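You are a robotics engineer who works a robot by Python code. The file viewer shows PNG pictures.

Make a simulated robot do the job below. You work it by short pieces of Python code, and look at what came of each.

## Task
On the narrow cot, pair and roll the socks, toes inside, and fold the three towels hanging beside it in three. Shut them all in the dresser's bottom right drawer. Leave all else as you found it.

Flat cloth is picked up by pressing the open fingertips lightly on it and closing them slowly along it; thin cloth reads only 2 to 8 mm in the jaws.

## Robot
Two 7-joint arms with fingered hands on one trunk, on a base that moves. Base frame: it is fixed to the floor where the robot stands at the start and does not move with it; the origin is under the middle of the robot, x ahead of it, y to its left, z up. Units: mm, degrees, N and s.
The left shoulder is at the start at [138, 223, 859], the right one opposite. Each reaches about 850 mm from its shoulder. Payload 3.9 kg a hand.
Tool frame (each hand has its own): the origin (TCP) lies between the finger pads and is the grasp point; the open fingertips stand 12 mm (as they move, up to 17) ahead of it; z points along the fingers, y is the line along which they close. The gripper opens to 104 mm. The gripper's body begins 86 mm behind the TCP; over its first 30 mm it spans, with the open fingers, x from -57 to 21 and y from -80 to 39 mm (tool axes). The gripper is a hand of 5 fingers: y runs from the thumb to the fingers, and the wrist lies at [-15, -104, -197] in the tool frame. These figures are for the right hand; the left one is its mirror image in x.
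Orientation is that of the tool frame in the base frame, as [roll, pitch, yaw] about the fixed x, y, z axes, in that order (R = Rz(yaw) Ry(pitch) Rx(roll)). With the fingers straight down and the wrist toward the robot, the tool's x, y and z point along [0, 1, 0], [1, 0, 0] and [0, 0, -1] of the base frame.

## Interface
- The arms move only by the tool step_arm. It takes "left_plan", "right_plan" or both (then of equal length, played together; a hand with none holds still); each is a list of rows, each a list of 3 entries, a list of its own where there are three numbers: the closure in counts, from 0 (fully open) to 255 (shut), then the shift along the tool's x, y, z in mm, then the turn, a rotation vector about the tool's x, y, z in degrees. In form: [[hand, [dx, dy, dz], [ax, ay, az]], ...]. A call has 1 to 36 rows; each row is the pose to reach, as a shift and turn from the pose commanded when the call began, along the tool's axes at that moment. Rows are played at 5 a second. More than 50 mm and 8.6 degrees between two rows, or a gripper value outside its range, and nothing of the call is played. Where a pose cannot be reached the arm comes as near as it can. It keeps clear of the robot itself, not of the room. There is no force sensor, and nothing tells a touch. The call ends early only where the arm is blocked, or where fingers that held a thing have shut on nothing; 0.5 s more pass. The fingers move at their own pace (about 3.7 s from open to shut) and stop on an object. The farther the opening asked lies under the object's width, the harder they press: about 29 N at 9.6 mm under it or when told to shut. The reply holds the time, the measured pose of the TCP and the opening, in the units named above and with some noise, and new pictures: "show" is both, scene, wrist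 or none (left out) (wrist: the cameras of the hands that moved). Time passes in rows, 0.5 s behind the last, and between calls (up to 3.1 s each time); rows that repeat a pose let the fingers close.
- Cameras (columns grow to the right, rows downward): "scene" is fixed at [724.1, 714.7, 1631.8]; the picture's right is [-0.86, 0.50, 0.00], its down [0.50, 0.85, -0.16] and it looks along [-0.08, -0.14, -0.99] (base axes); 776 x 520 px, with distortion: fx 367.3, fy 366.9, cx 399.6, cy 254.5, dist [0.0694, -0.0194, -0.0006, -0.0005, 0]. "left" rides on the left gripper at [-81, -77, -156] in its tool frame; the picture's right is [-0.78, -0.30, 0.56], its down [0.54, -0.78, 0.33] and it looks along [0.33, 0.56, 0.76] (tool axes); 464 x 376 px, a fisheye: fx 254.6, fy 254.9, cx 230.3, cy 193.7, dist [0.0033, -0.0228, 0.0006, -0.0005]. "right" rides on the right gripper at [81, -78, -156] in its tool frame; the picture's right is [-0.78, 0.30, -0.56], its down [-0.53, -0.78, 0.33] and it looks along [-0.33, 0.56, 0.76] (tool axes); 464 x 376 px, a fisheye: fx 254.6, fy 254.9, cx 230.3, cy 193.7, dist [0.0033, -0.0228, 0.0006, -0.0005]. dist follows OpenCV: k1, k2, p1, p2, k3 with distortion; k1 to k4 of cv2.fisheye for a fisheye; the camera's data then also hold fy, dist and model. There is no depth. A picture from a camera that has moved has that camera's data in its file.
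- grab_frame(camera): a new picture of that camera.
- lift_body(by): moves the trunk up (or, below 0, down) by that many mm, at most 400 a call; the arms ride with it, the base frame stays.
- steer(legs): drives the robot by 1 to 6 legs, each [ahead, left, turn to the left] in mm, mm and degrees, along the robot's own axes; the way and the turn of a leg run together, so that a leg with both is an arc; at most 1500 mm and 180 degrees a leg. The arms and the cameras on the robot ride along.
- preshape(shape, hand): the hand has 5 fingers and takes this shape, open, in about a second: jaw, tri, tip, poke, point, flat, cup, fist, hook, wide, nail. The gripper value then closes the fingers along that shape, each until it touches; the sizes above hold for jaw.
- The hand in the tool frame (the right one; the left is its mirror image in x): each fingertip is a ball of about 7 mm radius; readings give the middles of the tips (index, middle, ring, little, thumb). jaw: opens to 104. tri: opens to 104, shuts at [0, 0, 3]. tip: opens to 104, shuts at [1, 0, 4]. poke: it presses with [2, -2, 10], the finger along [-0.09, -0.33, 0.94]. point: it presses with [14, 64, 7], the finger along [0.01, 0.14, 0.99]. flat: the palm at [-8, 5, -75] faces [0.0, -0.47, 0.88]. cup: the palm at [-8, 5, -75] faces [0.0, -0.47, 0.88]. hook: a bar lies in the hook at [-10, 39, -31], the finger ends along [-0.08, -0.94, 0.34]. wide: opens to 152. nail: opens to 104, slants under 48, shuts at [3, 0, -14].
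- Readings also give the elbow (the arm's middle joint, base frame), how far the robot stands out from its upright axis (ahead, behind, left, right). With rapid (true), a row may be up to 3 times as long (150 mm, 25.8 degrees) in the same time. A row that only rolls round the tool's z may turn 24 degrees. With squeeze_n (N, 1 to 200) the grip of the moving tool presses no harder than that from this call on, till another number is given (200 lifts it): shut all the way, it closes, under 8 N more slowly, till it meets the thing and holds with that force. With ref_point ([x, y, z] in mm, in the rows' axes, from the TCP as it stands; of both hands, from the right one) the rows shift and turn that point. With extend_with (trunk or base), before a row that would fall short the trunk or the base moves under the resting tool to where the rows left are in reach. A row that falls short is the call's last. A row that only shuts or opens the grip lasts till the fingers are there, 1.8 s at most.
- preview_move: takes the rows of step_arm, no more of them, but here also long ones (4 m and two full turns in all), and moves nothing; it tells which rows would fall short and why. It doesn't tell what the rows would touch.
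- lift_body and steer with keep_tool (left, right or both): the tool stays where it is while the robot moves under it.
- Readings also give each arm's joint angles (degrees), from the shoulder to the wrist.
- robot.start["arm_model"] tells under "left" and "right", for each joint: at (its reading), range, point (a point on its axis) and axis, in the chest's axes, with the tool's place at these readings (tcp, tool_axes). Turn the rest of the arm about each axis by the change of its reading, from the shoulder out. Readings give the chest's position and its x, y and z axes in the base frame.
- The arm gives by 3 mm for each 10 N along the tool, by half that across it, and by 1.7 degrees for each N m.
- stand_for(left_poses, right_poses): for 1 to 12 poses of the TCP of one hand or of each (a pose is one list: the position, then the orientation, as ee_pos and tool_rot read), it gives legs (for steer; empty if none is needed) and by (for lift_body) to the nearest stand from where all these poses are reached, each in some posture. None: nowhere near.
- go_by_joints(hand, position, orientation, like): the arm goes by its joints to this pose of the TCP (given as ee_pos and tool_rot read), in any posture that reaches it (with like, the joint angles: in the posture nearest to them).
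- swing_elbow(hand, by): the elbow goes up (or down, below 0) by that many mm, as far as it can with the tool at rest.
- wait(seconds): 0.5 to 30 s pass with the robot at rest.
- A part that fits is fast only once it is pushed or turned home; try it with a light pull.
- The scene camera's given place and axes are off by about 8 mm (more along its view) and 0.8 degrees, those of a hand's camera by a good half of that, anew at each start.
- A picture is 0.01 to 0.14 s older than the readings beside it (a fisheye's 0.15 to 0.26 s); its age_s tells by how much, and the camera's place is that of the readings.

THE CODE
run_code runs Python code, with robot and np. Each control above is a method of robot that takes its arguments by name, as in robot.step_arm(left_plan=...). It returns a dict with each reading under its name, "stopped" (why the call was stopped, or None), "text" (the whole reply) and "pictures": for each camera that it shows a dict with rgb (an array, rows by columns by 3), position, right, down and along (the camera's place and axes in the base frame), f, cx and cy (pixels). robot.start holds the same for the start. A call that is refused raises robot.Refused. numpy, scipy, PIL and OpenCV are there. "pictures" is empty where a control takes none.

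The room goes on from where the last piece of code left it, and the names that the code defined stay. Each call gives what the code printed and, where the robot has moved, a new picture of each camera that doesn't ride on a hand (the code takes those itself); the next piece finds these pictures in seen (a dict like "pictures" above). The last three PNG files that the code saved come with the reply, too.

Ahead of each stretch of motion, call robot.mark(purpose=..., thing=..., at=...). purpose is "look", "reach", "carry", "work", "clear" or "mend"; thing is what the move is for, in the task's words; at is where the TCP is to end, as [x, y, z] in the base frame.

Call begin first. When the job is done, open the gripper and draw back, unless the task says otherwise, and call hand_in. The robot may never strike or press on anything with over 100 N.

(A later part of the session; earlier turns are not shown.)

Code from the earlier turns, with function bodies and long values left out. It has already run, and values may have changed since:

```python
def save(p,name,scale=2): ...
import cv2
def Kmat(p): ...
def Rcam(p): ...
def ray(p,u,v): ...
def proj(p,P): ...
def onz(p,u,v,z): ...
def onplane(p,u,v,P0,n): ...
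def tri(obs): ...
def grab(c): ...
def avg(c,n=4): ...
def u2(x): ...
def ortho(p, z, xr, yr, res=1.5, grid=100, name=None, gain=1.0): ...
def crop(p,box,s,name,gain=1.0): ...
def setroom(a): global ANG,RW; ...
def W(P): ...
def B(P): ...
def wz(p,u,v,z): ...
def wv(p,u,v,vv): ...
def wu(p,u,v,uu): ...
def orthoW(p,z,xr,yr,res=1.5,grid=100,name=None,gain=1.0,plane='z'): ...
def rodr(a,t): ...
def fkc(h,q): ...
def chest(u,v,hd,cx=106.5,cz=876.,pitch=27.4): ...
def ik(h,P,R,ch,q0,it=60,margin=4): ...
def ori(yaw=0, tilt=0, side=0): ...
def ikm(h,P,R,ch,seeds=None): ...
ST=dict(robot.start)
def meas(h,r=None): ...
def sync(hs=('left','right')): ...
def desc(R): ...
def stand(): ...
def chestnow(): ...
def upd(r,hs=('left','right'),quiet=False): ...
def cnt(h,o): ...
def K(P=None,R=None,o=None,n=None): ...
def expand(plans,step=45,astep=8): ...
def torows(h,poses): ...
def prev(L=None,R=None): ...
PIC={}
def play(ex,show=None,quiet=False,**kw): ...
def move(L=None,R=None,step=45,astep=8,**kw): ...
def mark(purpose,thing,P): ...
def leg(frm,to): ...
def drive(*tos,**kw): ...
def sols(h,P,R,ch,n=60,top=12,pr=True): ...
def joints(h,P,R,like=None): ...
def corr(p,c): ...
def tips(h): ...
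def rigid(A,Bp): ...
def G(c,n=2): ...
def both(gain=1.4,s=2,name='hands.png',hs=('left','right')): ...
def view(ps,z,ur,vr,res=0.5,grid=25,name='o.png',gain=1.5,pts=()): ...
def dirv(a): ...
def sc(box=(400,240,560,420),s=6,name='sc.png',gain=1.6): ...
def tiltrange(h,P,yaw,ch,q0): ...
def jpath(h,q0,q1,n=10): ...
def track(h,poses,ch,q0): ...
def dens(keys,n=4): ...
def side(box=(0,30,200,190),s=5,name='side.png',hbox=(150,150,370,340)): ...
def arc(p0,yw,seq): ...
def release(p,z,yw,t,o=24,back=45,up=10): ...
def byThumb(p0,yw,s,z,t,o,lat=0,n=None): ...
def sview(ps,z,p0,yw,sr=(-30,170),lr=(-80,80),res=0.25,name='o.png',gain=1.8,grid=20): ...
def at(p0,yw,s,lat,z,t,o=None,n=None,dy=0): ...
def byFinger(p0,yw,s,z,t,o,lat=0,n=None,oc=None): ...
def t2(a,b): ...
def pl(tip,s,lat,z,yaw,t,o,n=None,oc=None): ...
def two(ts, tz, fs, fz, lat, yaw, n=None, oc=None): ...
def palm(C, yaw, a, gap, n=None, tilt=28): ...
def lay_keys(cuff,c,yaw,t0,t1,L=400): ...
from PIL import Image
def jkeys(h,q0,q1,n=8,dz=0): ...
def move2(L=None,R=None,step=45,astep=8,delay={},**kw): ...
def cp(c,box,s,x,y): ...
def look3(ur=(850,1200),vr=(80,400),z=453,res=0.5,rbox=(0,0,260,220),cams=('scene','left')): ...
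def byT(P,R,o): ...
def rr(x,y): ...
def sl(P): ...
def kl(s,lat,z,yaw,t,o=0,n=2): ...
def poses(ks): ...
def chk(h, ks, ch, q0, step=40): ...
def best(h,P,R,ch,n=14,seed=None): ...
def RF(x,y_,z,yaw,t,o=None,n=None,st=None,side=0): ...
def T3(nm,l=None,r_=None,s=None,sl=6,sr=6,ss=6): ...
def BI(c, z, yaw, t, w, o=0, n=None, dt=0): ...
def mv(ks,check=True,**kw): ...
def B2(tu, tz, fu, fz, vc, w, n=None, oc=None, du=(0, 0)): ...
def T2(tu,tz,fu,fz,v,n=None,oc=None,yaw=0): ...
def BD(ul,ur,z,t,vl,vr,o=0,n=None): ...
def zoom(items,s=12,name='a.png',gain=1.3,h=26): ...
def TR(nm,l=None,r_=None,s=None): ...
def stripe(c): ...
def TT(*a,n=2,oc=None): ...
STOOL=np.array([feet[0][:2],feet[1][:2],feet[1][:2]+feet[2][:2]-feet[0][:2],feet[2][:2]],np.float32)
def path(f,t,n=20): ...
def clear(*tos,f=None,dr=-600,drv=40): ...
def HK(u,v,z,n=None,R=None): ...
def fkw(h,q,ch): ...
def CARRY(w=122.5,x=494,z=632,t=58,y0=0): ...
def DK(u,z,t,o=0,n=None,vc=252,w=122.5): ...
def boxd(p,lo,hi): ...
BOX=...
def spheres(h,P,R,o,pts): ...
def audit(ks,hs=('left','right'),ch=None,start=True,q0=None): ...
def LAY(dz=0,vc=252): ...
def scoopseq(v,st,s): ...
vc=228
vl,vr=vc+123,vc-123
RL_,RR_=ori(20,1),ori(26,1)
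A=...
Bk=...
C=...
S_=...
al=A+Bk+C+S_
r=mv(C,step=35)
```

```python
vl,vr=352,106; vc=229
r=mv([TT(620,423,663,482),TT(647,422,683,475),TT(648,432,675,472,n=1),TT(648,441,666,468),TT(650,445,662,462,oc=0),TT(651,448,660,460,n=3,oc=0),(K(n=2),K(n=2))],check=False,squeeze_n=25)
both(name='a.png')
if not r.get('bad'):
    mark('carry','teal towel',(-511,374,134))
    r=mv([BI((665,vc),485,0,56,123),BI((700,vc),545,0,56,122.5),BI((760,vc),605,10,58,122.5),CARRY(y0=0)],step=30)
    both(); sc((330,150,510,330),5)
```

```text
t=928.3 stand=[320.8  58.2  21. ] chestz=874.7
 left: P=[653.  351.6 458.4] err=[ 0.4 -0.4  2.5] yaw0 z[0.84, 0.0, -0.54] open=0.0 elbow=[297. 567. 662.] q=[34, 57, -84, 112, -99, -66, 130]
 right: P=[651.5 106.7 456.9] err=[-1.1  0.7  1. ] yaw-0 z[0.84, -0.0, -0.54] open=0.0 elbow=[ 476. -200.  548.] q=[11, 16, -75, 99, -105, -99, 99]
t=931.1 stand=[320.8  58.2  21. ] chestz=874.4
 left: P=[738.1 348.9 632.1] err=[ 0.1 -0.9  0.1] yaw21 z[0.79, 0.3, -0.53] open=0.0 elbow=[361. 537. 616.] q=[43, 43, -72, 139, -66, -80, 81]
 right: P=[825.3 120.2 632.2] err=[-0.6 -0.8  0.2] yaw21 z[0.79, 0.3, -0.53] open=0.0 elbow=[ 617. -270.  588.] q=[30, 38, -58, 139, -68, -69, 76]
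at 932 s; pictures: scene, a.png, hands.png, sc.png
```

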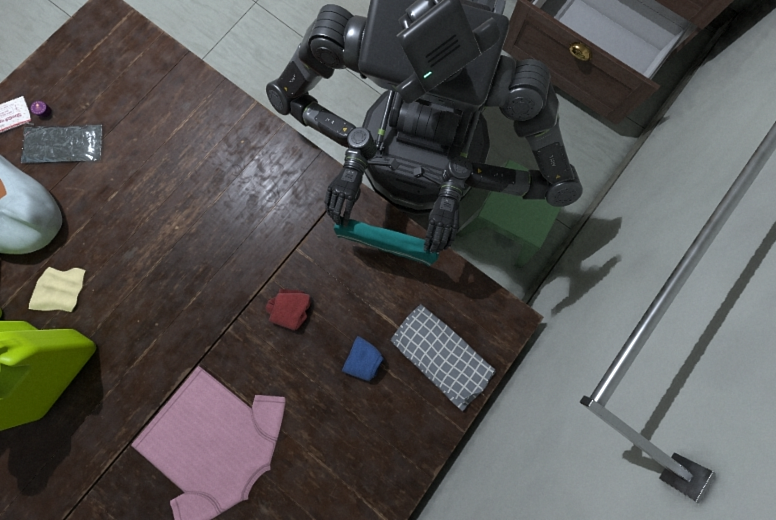

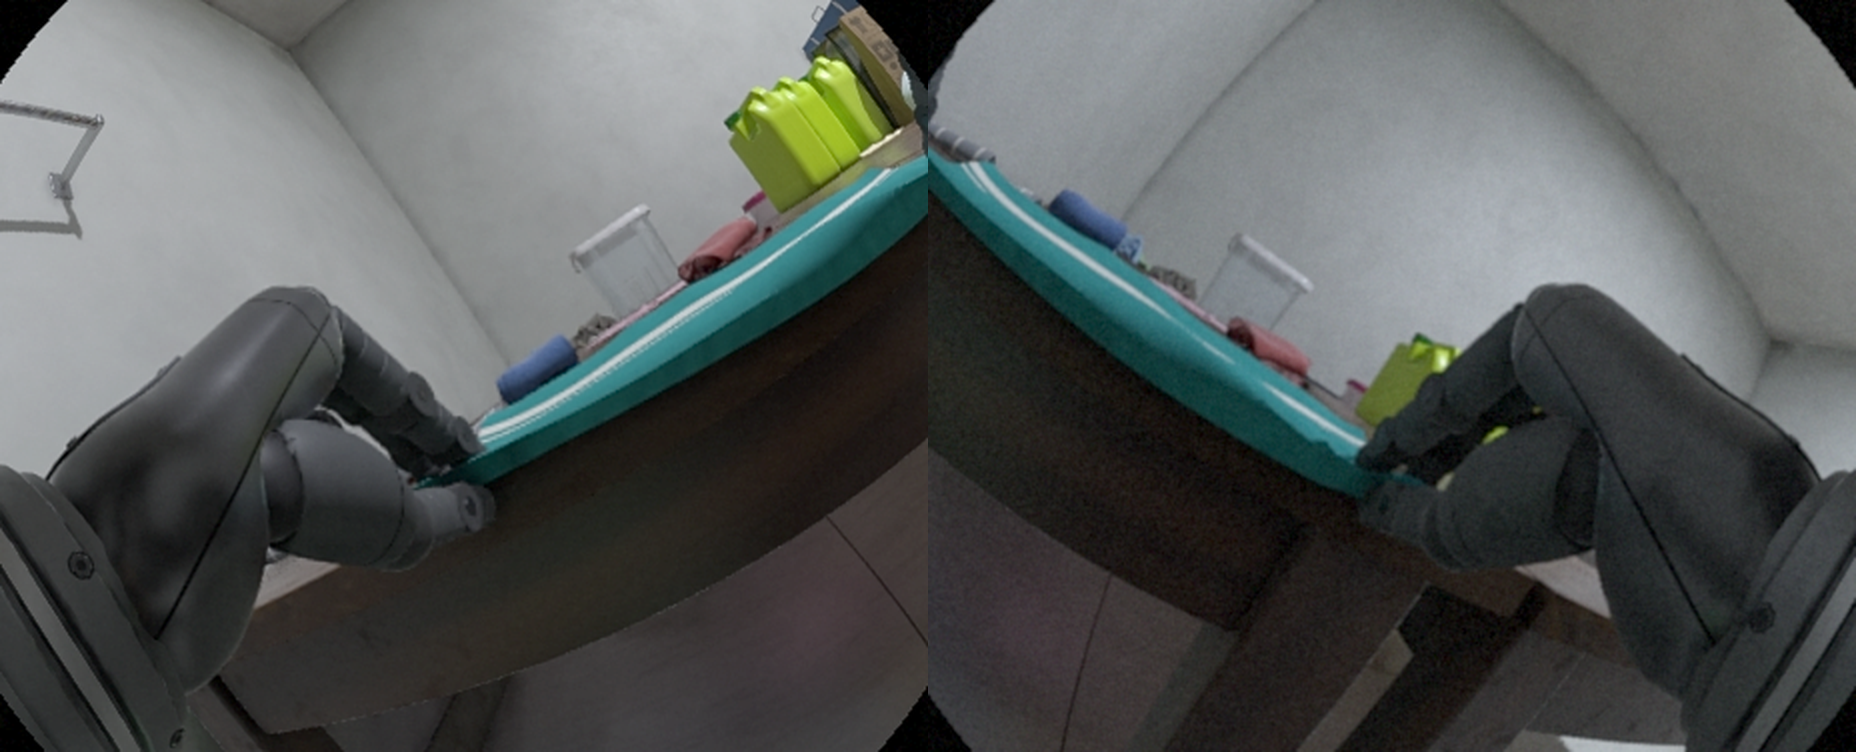

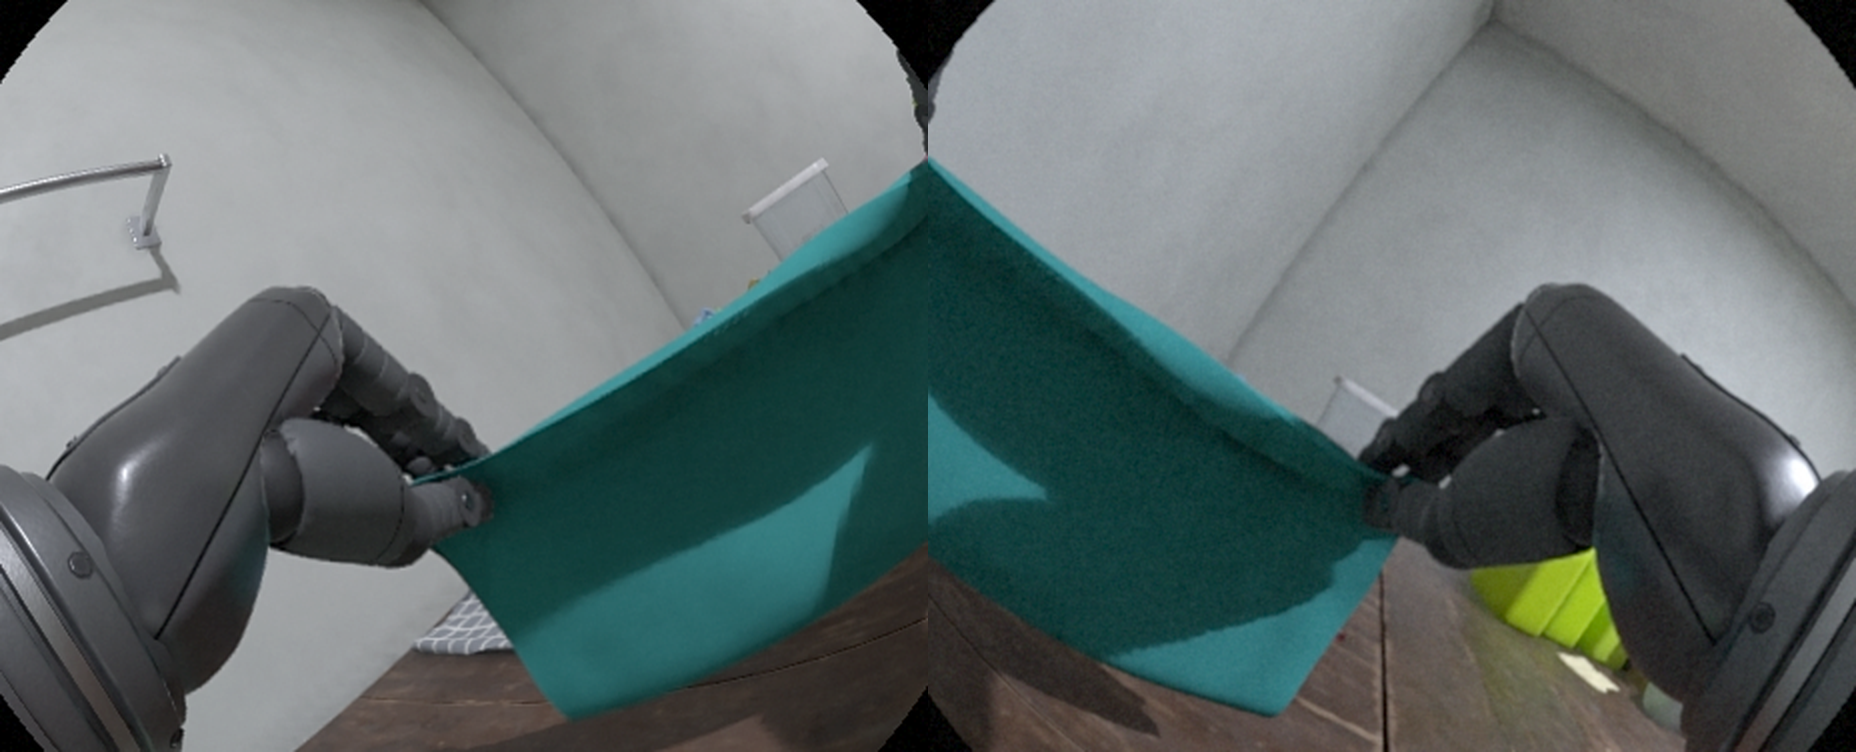

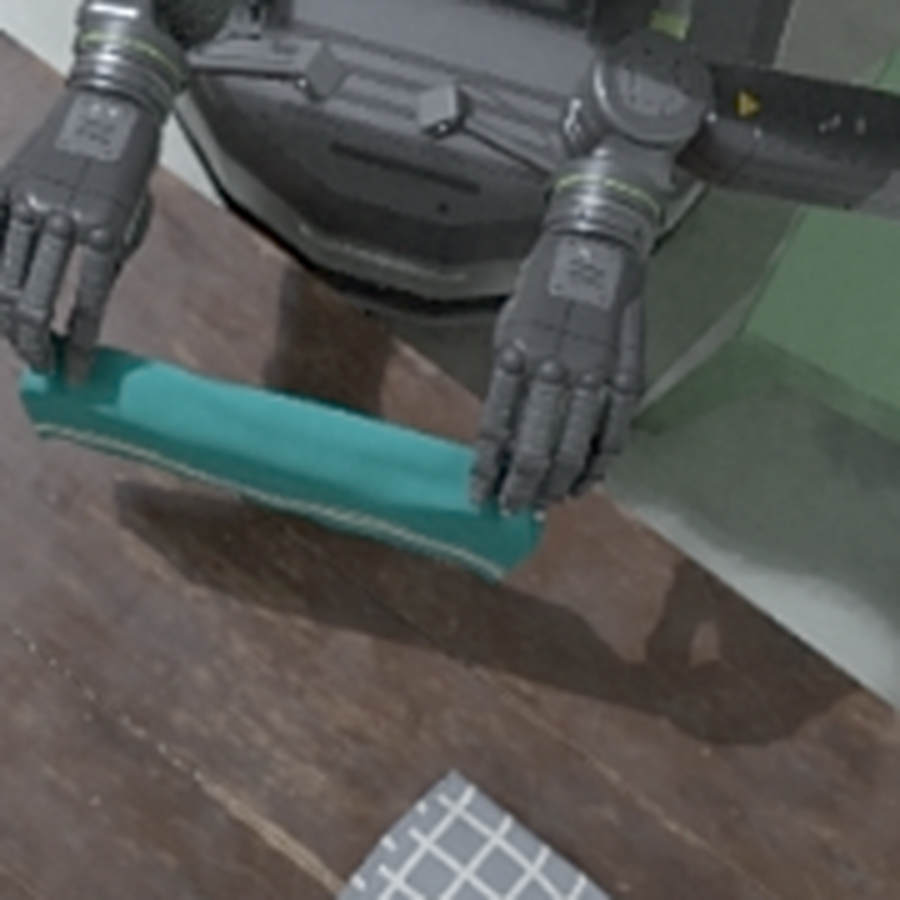

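```python
DS=(-27,160,175); WP=(8,-55,84)
clear(WP,DS,dr=-319,drv=12)
r=drive(WP,DS)
BOX['inner']=((-350,54,90),(-337,606,225))
down=[DK(-515,520,32,vc=226),DK(-470,425,3,vc=250),DK(-420,330,-22,vc=250),DK(-397,272,-31,vc=250)]
sweep=[DK(-398,256,-31,vc=250),DK(-432,229,-31,vc=250),DK(-476,190,-30,vc=250),DK(-506,155,-30,vc=250),DK(-519,136,-30,vc=250)]
rel=[DK(-520,136,-23,15,2,vc=250),DK(-526,140,-14,48,4,vc=250),DK(-521,190,-14,52,vc=250),DK(-500,300,-14,54,vc=250)]
audit(down+sweep+rel); al=down+sweep+rel
r=prev(L=[k[0] for k in al],R=[k[1] for k in al])
if 'every row' in r['text']:
    r=mv(down,step=32)
    for c in ('left','right','scene'): PIC[c]=G(c,4)
    both(gain=1.7)
```

```text
stool gap 20 drawer gap 27 hip-drawer 132 hip u -115.0 409.0 hip v -483.0 123.0
t=939.5 stand=[ -36.6  153.4 -183.7] chestz=874.5
 left: P=[-537.1   59.3  632.2] err=[0. 0. 0.] yaw177 z[-0.85, 0.05, -0.53] open=0.0 elbow=[-272. -267.  616.] q=[43, 43, -72, 139, -66, -80, 81]
 right: P=[-521.2  302.9  632.5] err=[0. 0. 0.] yaw177 z[-0.85, 0.05, -0.53] open=0.0 elbow=[-168.  572.  588.] q=[30, 38, -58, 139, -68, -69, 76]
left ik err 0.1 margin 6 {'front': (35, 4), 'lside': (14, 12), 'rside': (378, 10), 'dresser': (39, 8), 'ldrawer': (66, 8), 'handle': (135, 12), 'floor': (16, 10), 'inner': (45, 4)}
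right ik err 0.1 margin 6 {'front': (35, 4), 'lside': (218, 10), 'rside': (170, 10), 'dresser': (39, 8), 'ldrawer': (273, 8), 'handle': (60, 0), 'floor': (16, 10), 'inner': (45, 4)}
every row is in reach
left fingertips at the last pose, as now bent (base frame): [[-516.0, -65.0, 294.0], [-510.0, -83.0, 294.0], [-501.0, -96.0, 300.0], [-499.0, -112.0, 311.0], [-502.0, -68.0, 298.0]]
right fingertips at the last pose, as now bent (base frame): [[-604.0, 150.0, 294.0], [-612.0, 168.0, 294.0], [-612.0, 183.0, 300.0], [-624.0, 195.0, 311.0], [-595.0, 161.0, 298.0]]
t=943.0 stand=[ -36.5  153.4 -183.7] chestz=874.2
 left: P=[-397.   128.1  272.2] err=[0.  0.6 0.2] yaw-180 z[0.52, 0.0, -0.86] open=0.0 elbow=[-255. -144.  546.] q=[37, 18, -59, 94, 12, -81, 61]
 right: P=[-396.3  372.4  272.5] err=[ 0.7 -0.1  0.5] yaw-180 z[0.52, -0.0, -0.86] open=0.0 elbow=[-215.  592.  610.] q=[41, 42, -61, 100, 28, -67, 51]
at 944 s; pictures: scene, hands.png
```

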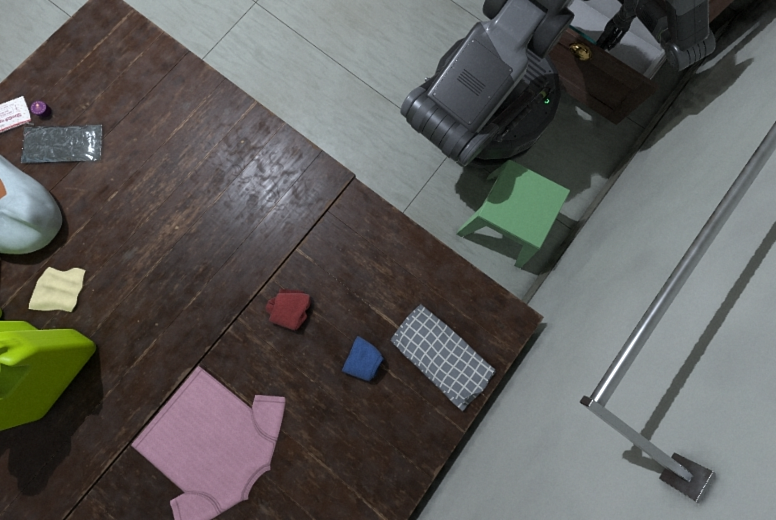

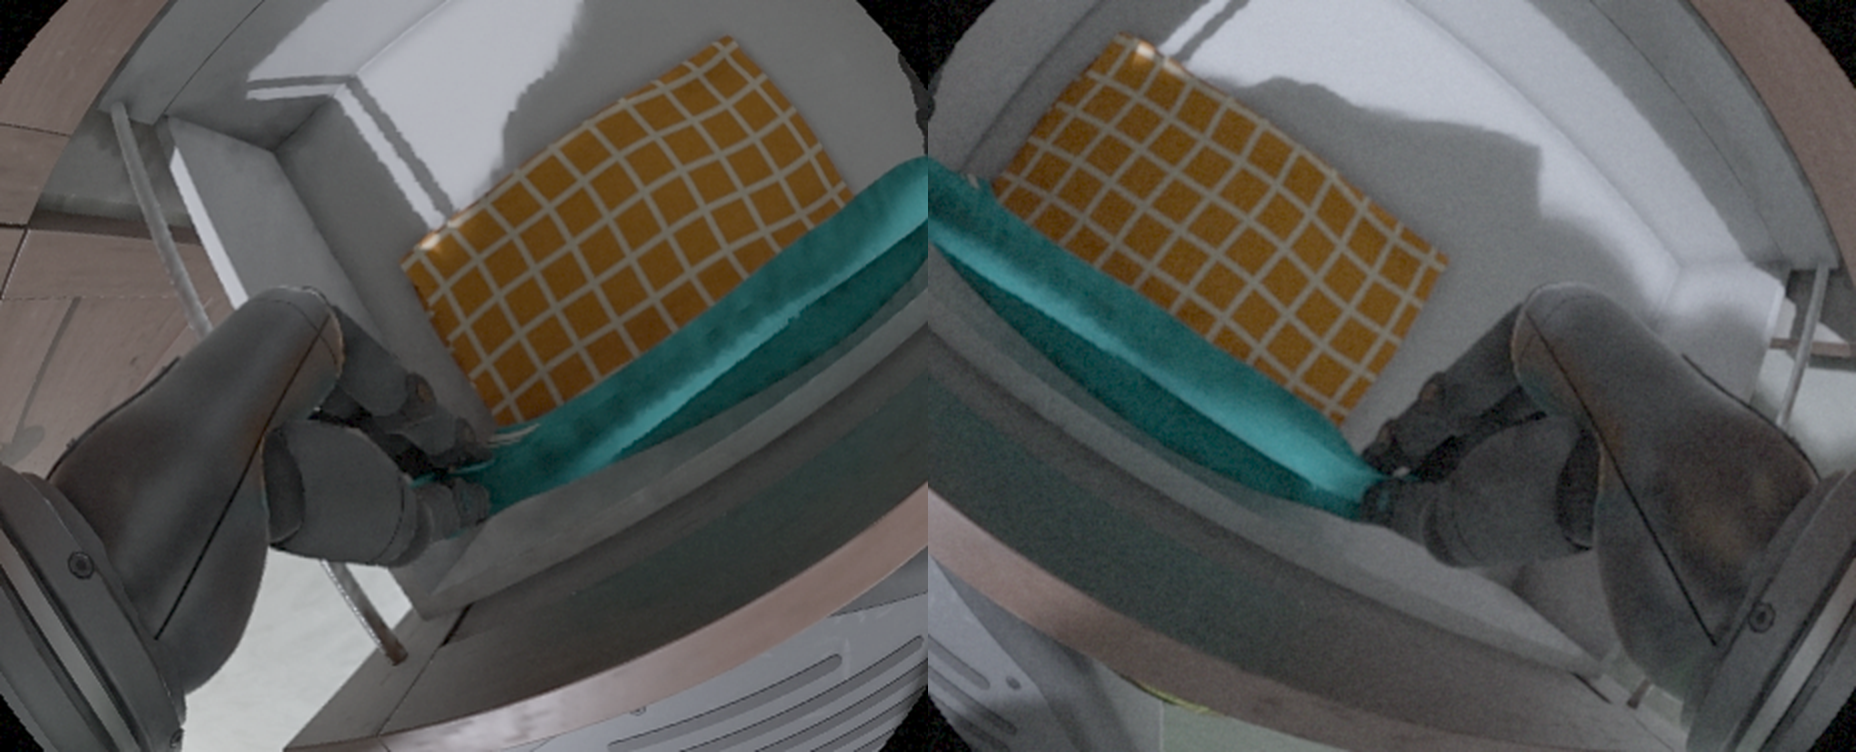

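```python
rows=[]
for z in (135,200):
    rows.append(np.hstack([np.array(orthoW(PIC[c],z,(-440,-320),(60,440),res=0.42,grid=25,gain=2.2)) for c in ('left','right')]))
Image.fromarray(np.vstack(rows)).save('a.png')
crop(PIC['left'],(220,60,464,290),5,'b.png',2.2); crop(PIC['right'],(0,60,244,290),5,'c.png',2.2)
```

```text
at 944 s; pictures: a.png, b.png, c.png
```

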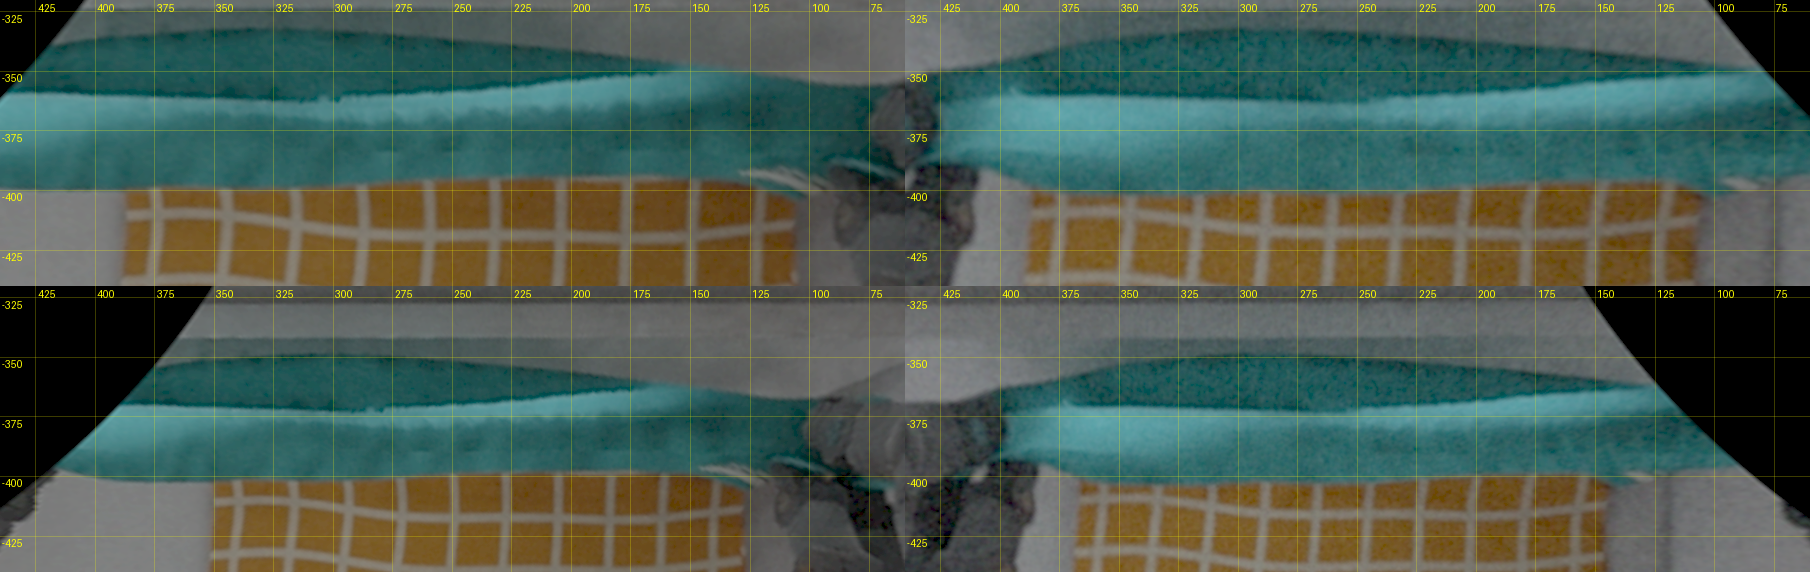

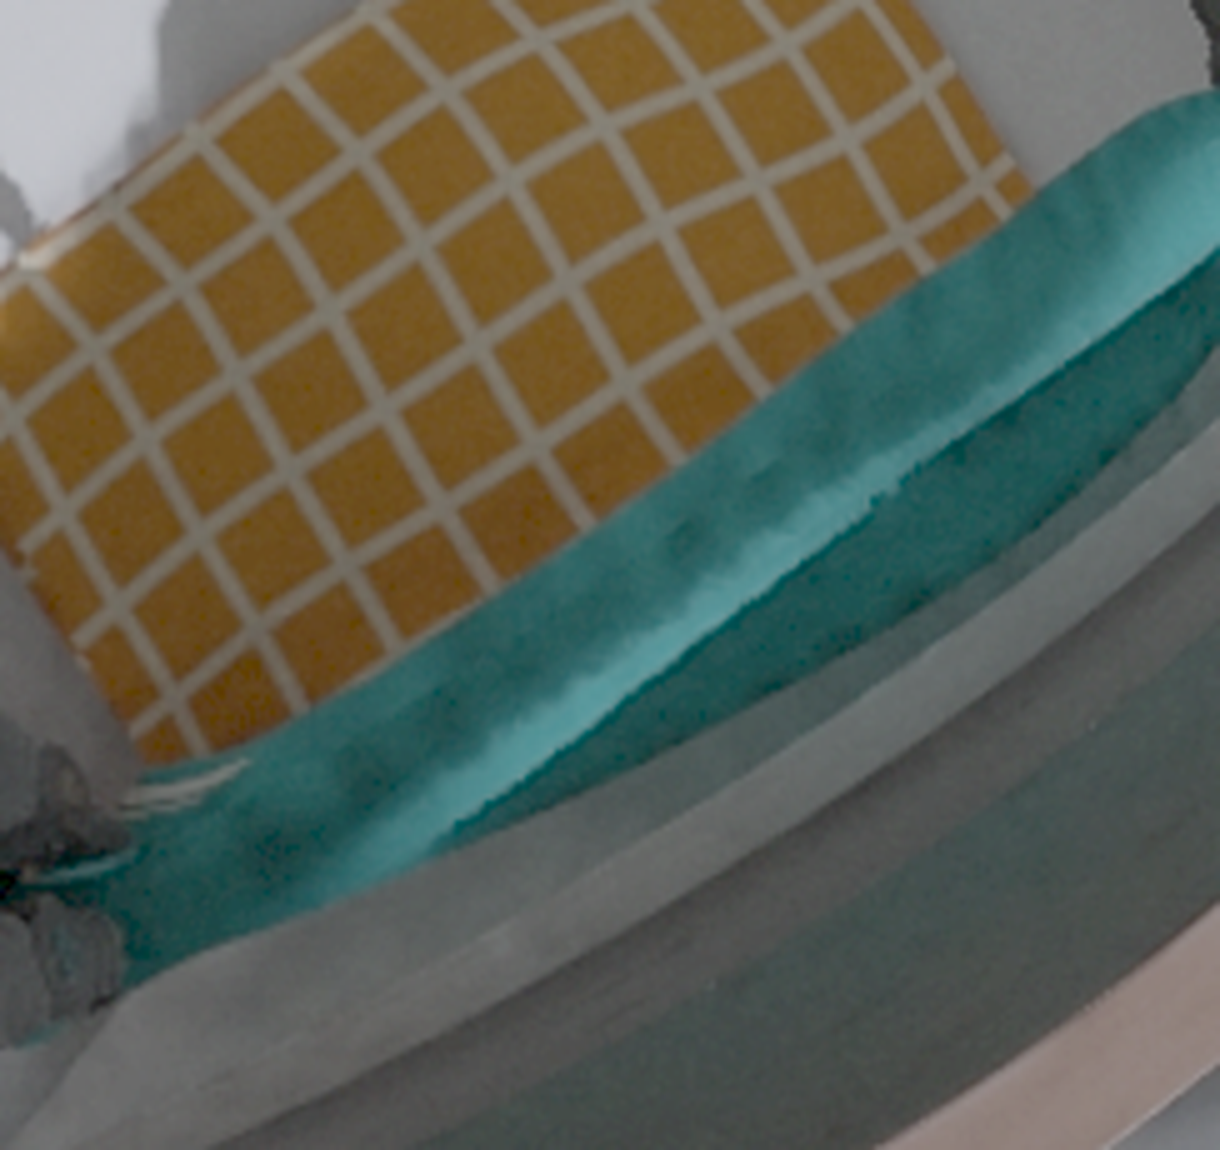

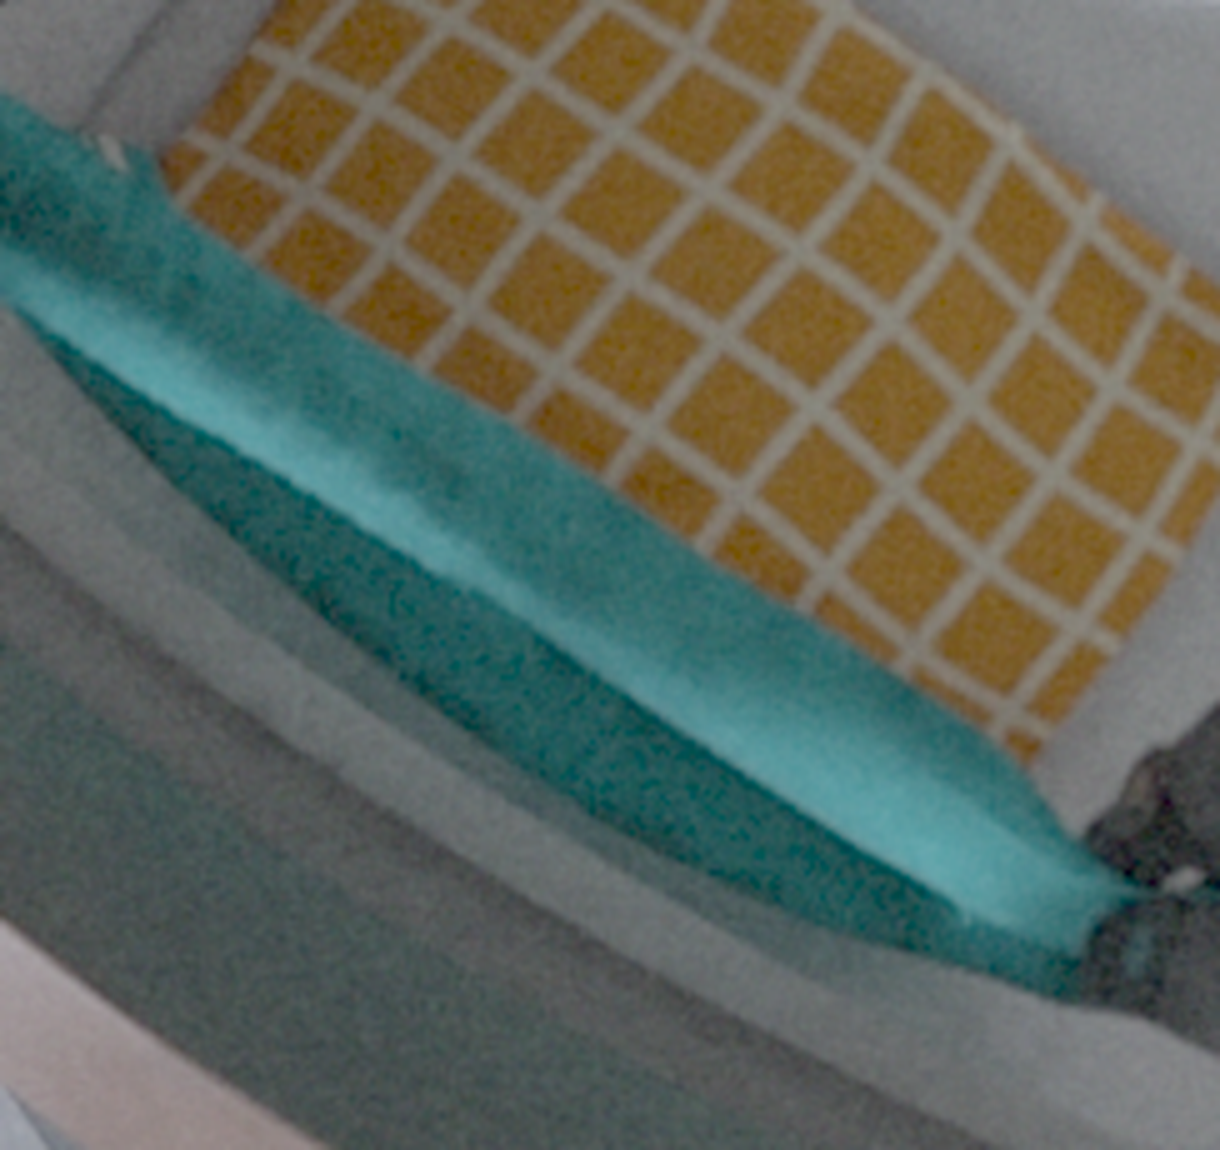

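```python
sweep=[DK(u,z,t,vc=250,w=123.5) for u,z,t in ((-400,256,-31),(-433,229,-31),(-476,190,-30),(-506,155,-30),(-519,136,-30))]
r=mv(sweep,step=24)
for c in ('left','right','scene'): PIC[c]=G(c,4)
both(gain=1.7)
view([PIC['left'],PIC['right']],122,(-600,-320),(40,460),res=0.5,grid=50,gain=1.8)
```

```text
t=946.4 stand=[ -36.5  153.4 -183.7] chestz=874.0
 left: P=[-520.   127.8  135.7] err=[-1.   1.3 -0.3] yaw-180 z[0.5, 0.01, -0.87] open=0.0 elbow=[-350.   -4.  578.] q=[56, -6, -54, 22, 22, -42, 40]
 right: P=[-519.2  373.2  135.8] err=[-0.2 -0.3 -0.2] yaw180 z[0.5, -0.01, -0.86] open=0.0 elbow=[-321.  442.  578.] q=[56, 12, -60, 32, 41, -40, 20]
at 947 s; pictures: scene, hands.png, o.png
```

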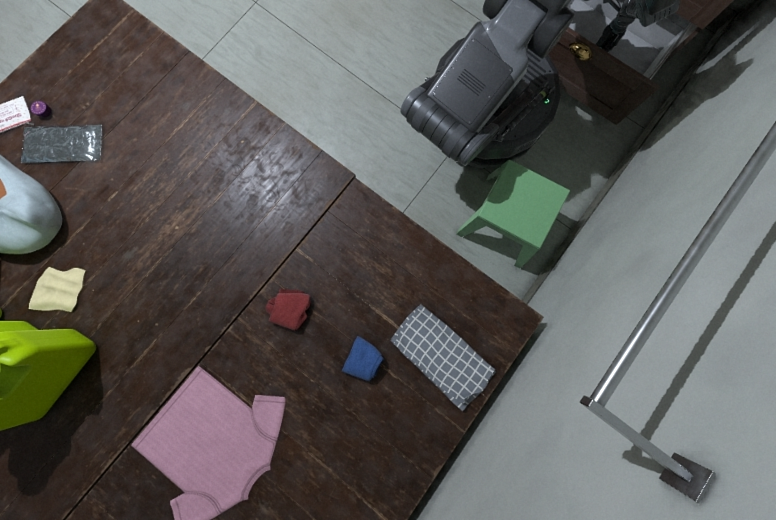

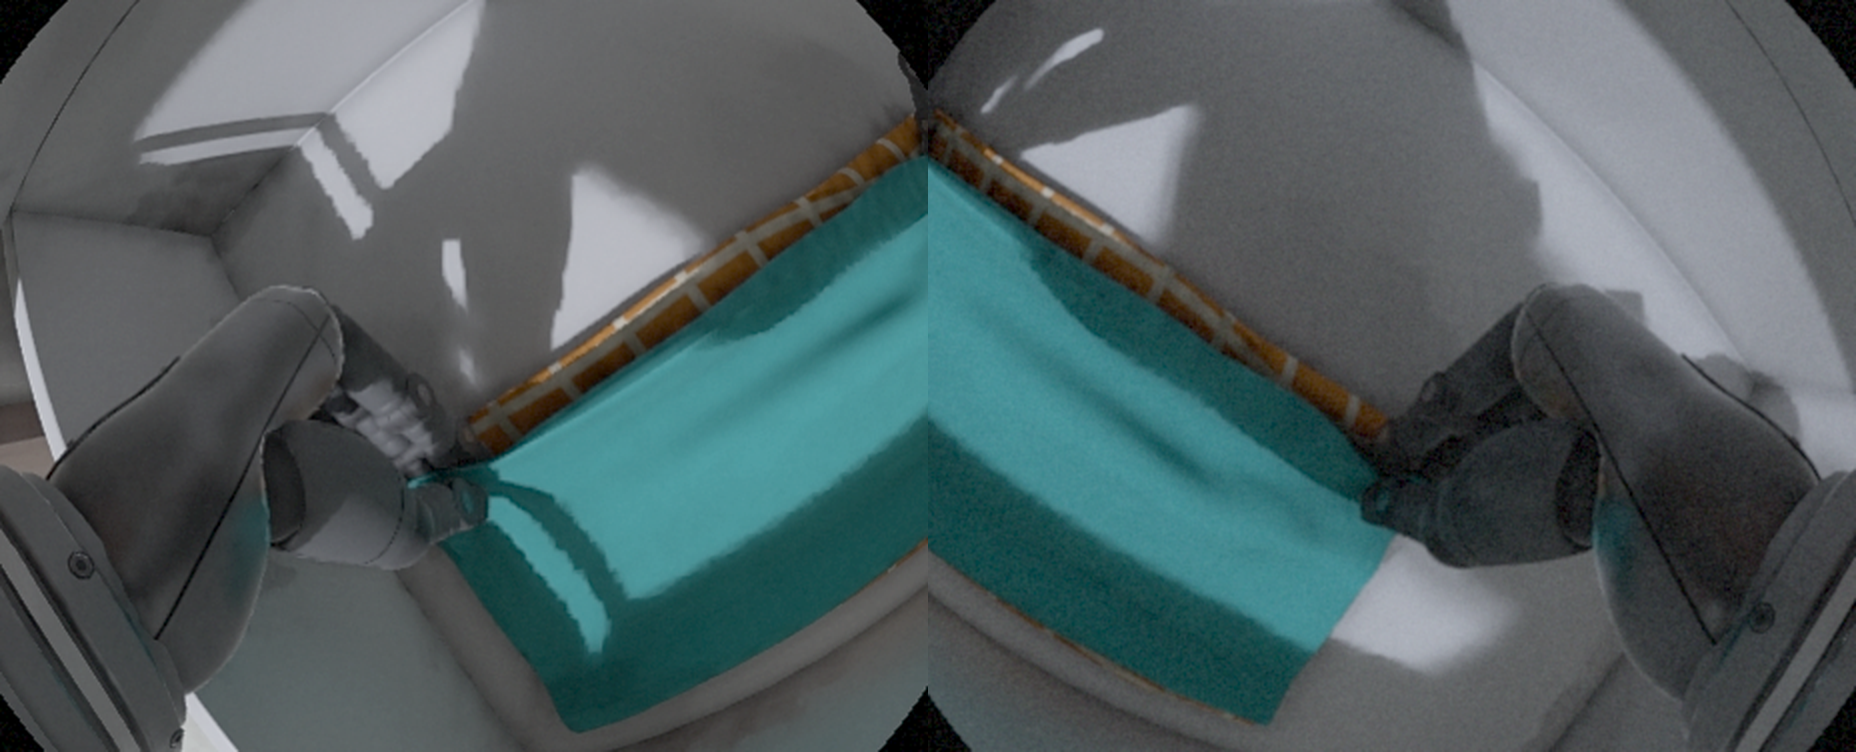

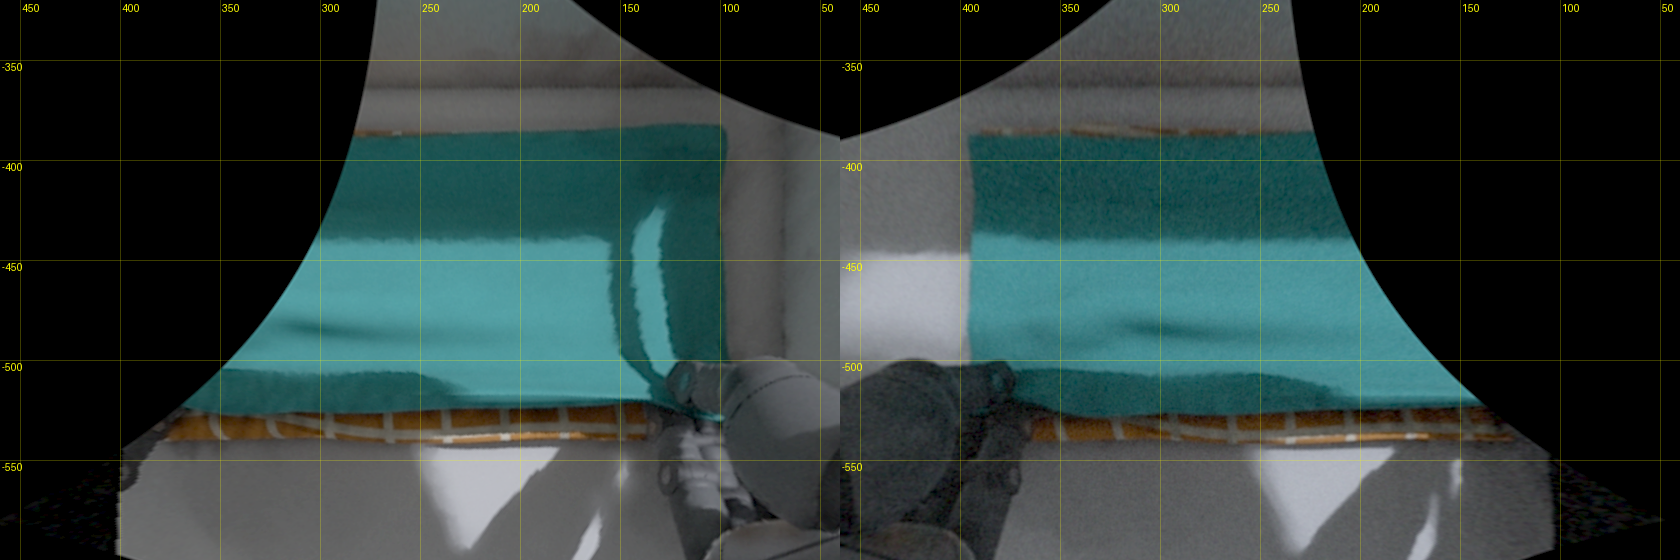

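```python
rel=[DK(-521,137,-23,15,2,vc=250),DK(-527,143,-14,48,4,vc=250),DK(-522,190,-14,52,vc=250),DK(-500,300,-14,54,vc=250)]
mark('clear','teal towel',(-500,372,300))
r=mv(rel,step=45)
for c in ('left','right','scene'): PIC[c]=G(c,6)
both(gain=1.7)
view([PIC['left'],PIC['right']],120,(-600,-320),(40,460),res=0.5,grid=50,gain=1.8)
```

```text
t=950.1 stand=[ -36.5  153.4 -183.7] chestz=874.1
 left: P=[-499.9  126.9  300. ] err=[ 0.1 -0.6  0. ] yaw-180 z[0.25, -0.0, -0.97] open=53.1 elbow=[-303. -152.  564.] q=[47, 20, -64, 94, 5, -75, 67]
 right: P=[-500.5  372.4  300.4] err=[-0.5 -0.1  0.4] yaw180 z[0.24, 0.0, -0.97] open=50.8 elbow=[-234.  585.  609.] q=[45, 40, -57, 98, 18, -61, 53]
at 950 s; pictures: scene, hands.png, o.png
```

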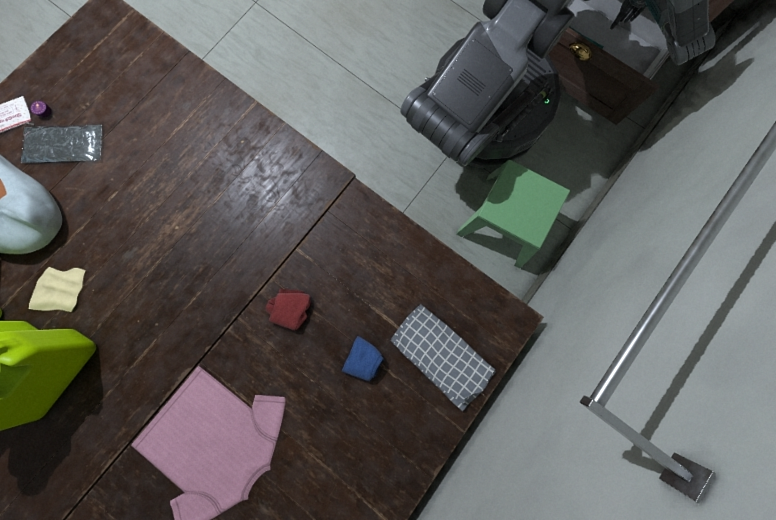

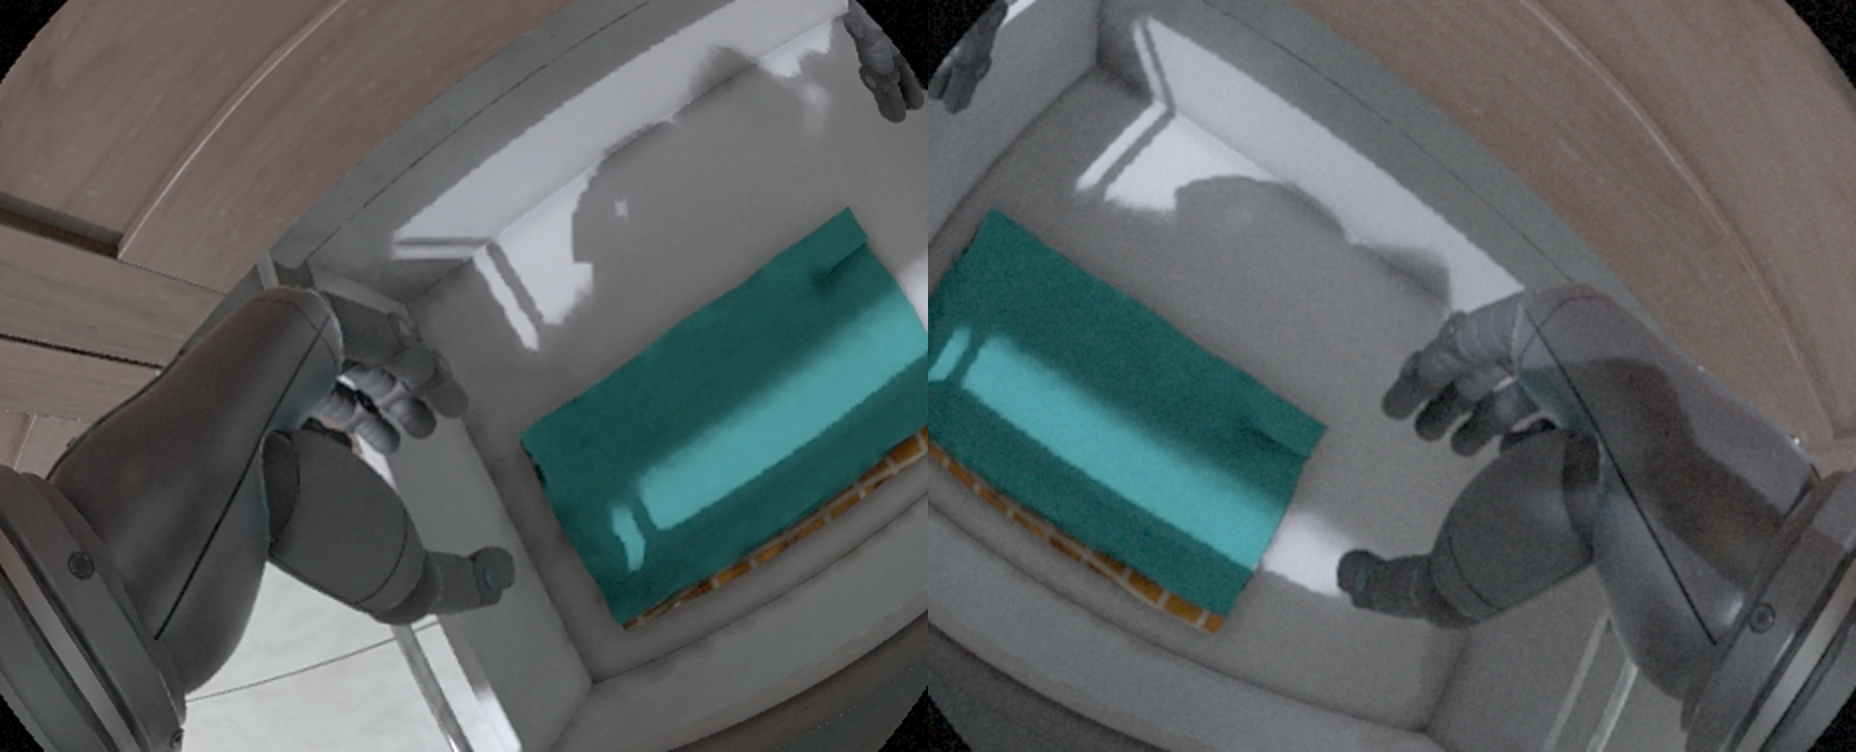

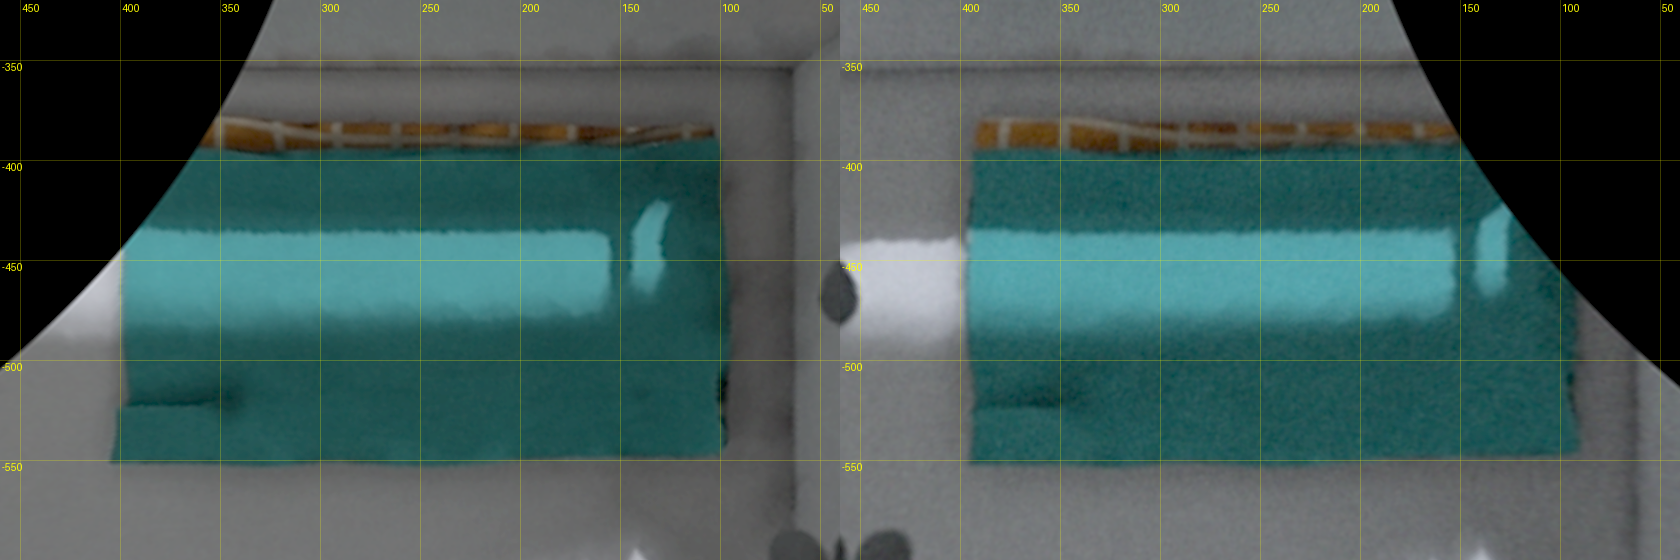

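```python
up=[DK(-490,420,0,54,vc=240),(RF(478,140,545,0,25,54),RF(478,-140,545,0,25,54))]
mark('reach','gray towel',(942,462,463))
r=mv(up,step=45)
for st,yl,yr,vc in [((330,62,26),24,32,250),((345,66,28),24,32,260),((360,70,28),24,32,260),((345,66,34),28,34,300),((360,70,34),28,34,300)]:
    c2=chest(*st); print(st,'stool',round(-cv2.pointPolygonTest(STOOL,(float(st[0]),float(st[1])),True)-265))
    for h,u,v,s,y_ in (('left',962,688,1,yl),('right',946,464,-1,yr)):
        Rq=ori(y_,1)
        seq=[RF(478,s*140,545,0,25,54,st=st),K((u,v,490),Rq),K((u,v,463),Rq),K((716,vc+s*112,463),Rq)]
        E,m,ev,qs=chk(h,seq,c2,ST[h+'_joint angles'])
        E2,m2,ev2,qs2=chk(h,seq[-1:]+scoopseq(vc+s*123,st,s),c2,qs[-1])
        print('  ',h,E,m,ev,'| scoop',E2,m2,'min q2',round(min(q[1] for q in qs)),'min q4',round(min(q[3] for q in qs)),'max q4',round(max(q[3] for q in qs2)),'min q6',round(min(q[5] for q in qs2)))
```

```text
t=952.0 stand=[ -36.5  153.4 -183.7] chestz=873.9
 left: P=[-522.5   43.8  544.9] err=[-0.  -0.5 -0.1] yaw176 z[-0.42, 0.03, -0.91] open=53.2 elbow=[-285. -275.  627.] q=[46, 45, -64, 141, -23, -85, 72]
 right: P=[-504.3  323.4  544.9] err=[ 0.2 -0.4 -0.1] yaw176 z[-0.42, 0.03, -0.91] open=50.9 elbow=[-201.  592.  607.] q=[37, 42, -55, 141, -25, -83, 66]
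(330, 62, 26) stool 36
   left 229 2 595 | scoop 262 2 min q2 -21 min q4 4 max q4 4 min q6 -113
   right 0 3 114 | scoop 0 2 min q2 -12 min q4 45 max q4 139 min q6 -113
(345, 66, 28) stool 34
   left 0 3 599 | scoop 0 5 min q2 14 min q4 22 max q4 139 min q6 -86
   right 0 3 106 | scoop 0 2 min q2 -8 min q4 54 max q4 140 min q6 -113
(360, 70, 28) stool 32
   left 0 3 605 | scoop 0 5 min q2 21 min q4 35 max q4 139 min q6 -87
   right 0 3 103 | scoop 0 2 min q2 -7 min q4 59 max q4 141 min q6 -113
(345, 66, 34) stool 34
   left 20 3 609 | scoop 0 5 min q2 2 min q4 11 max q4 139 min q6 -80
   right 0 3 99 | scoop 0 2 min q2 3 min q4 65 max q4 139 min q6 -113
(360, 70, 34) stool 32
   left 222 2 592 | scoop 262 2 min q2 -21 min q4 4 max q4 4 min q6 -113
   right 0 3 97 | scoop 0 2 min q2 3 min q4 69 max q4 140 min q6 -113
at 952 s; pictures: scene
```

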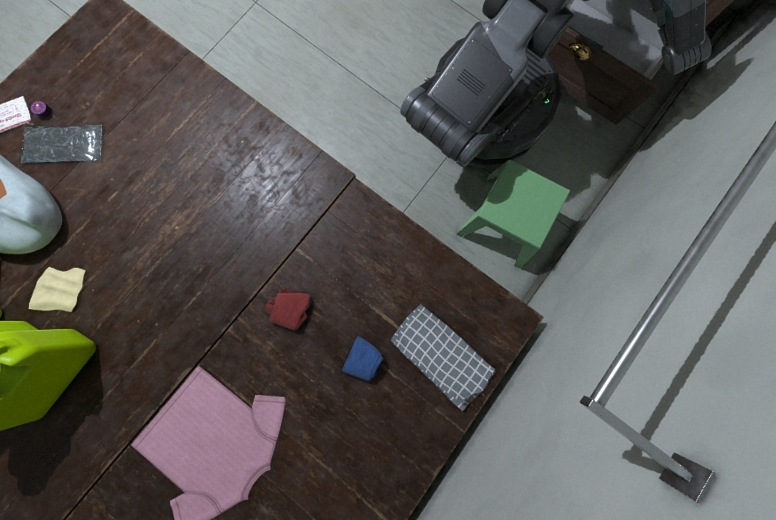

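```python
clear((20,-50,88),(343,65,24.5),dr=-319,drv=12)
r=drive((20,-50,88),(343,65,24.5))
for c in ('left','right','scene'): PIC[c]=G(c,4)
view([PIC['scene']],456,(800,1100),(380,780),res=0.4,grid=25); both()
```

```text
stool gap 16 drawer gap 17 hip-drawer 168 hip u -77.0 403.0 hip v -480.0 126.0
t=959.0 stand=[346.9  64.3  25.3] chestz=874.1
 left: P=[722.6 396.7 544.9] err=[0. 0. 0.] yaw25 z[0.38, 0.18, -0.91] open=53.2 elbow=[361. 560. 627.] q=[46, 45, -64, 141, -23, -85, 72]
 right: P=[842.3 143.8 545.5] err=[0. 0. 0.] yaw25 z[0.38, 0.18, -0.91] open=50.9 elbow=[ 707. -238.  607.] q=[38, 42, -55, 141, -24, -83, 66]
at 959 s; pictures: scene, o.png, hands.png
```

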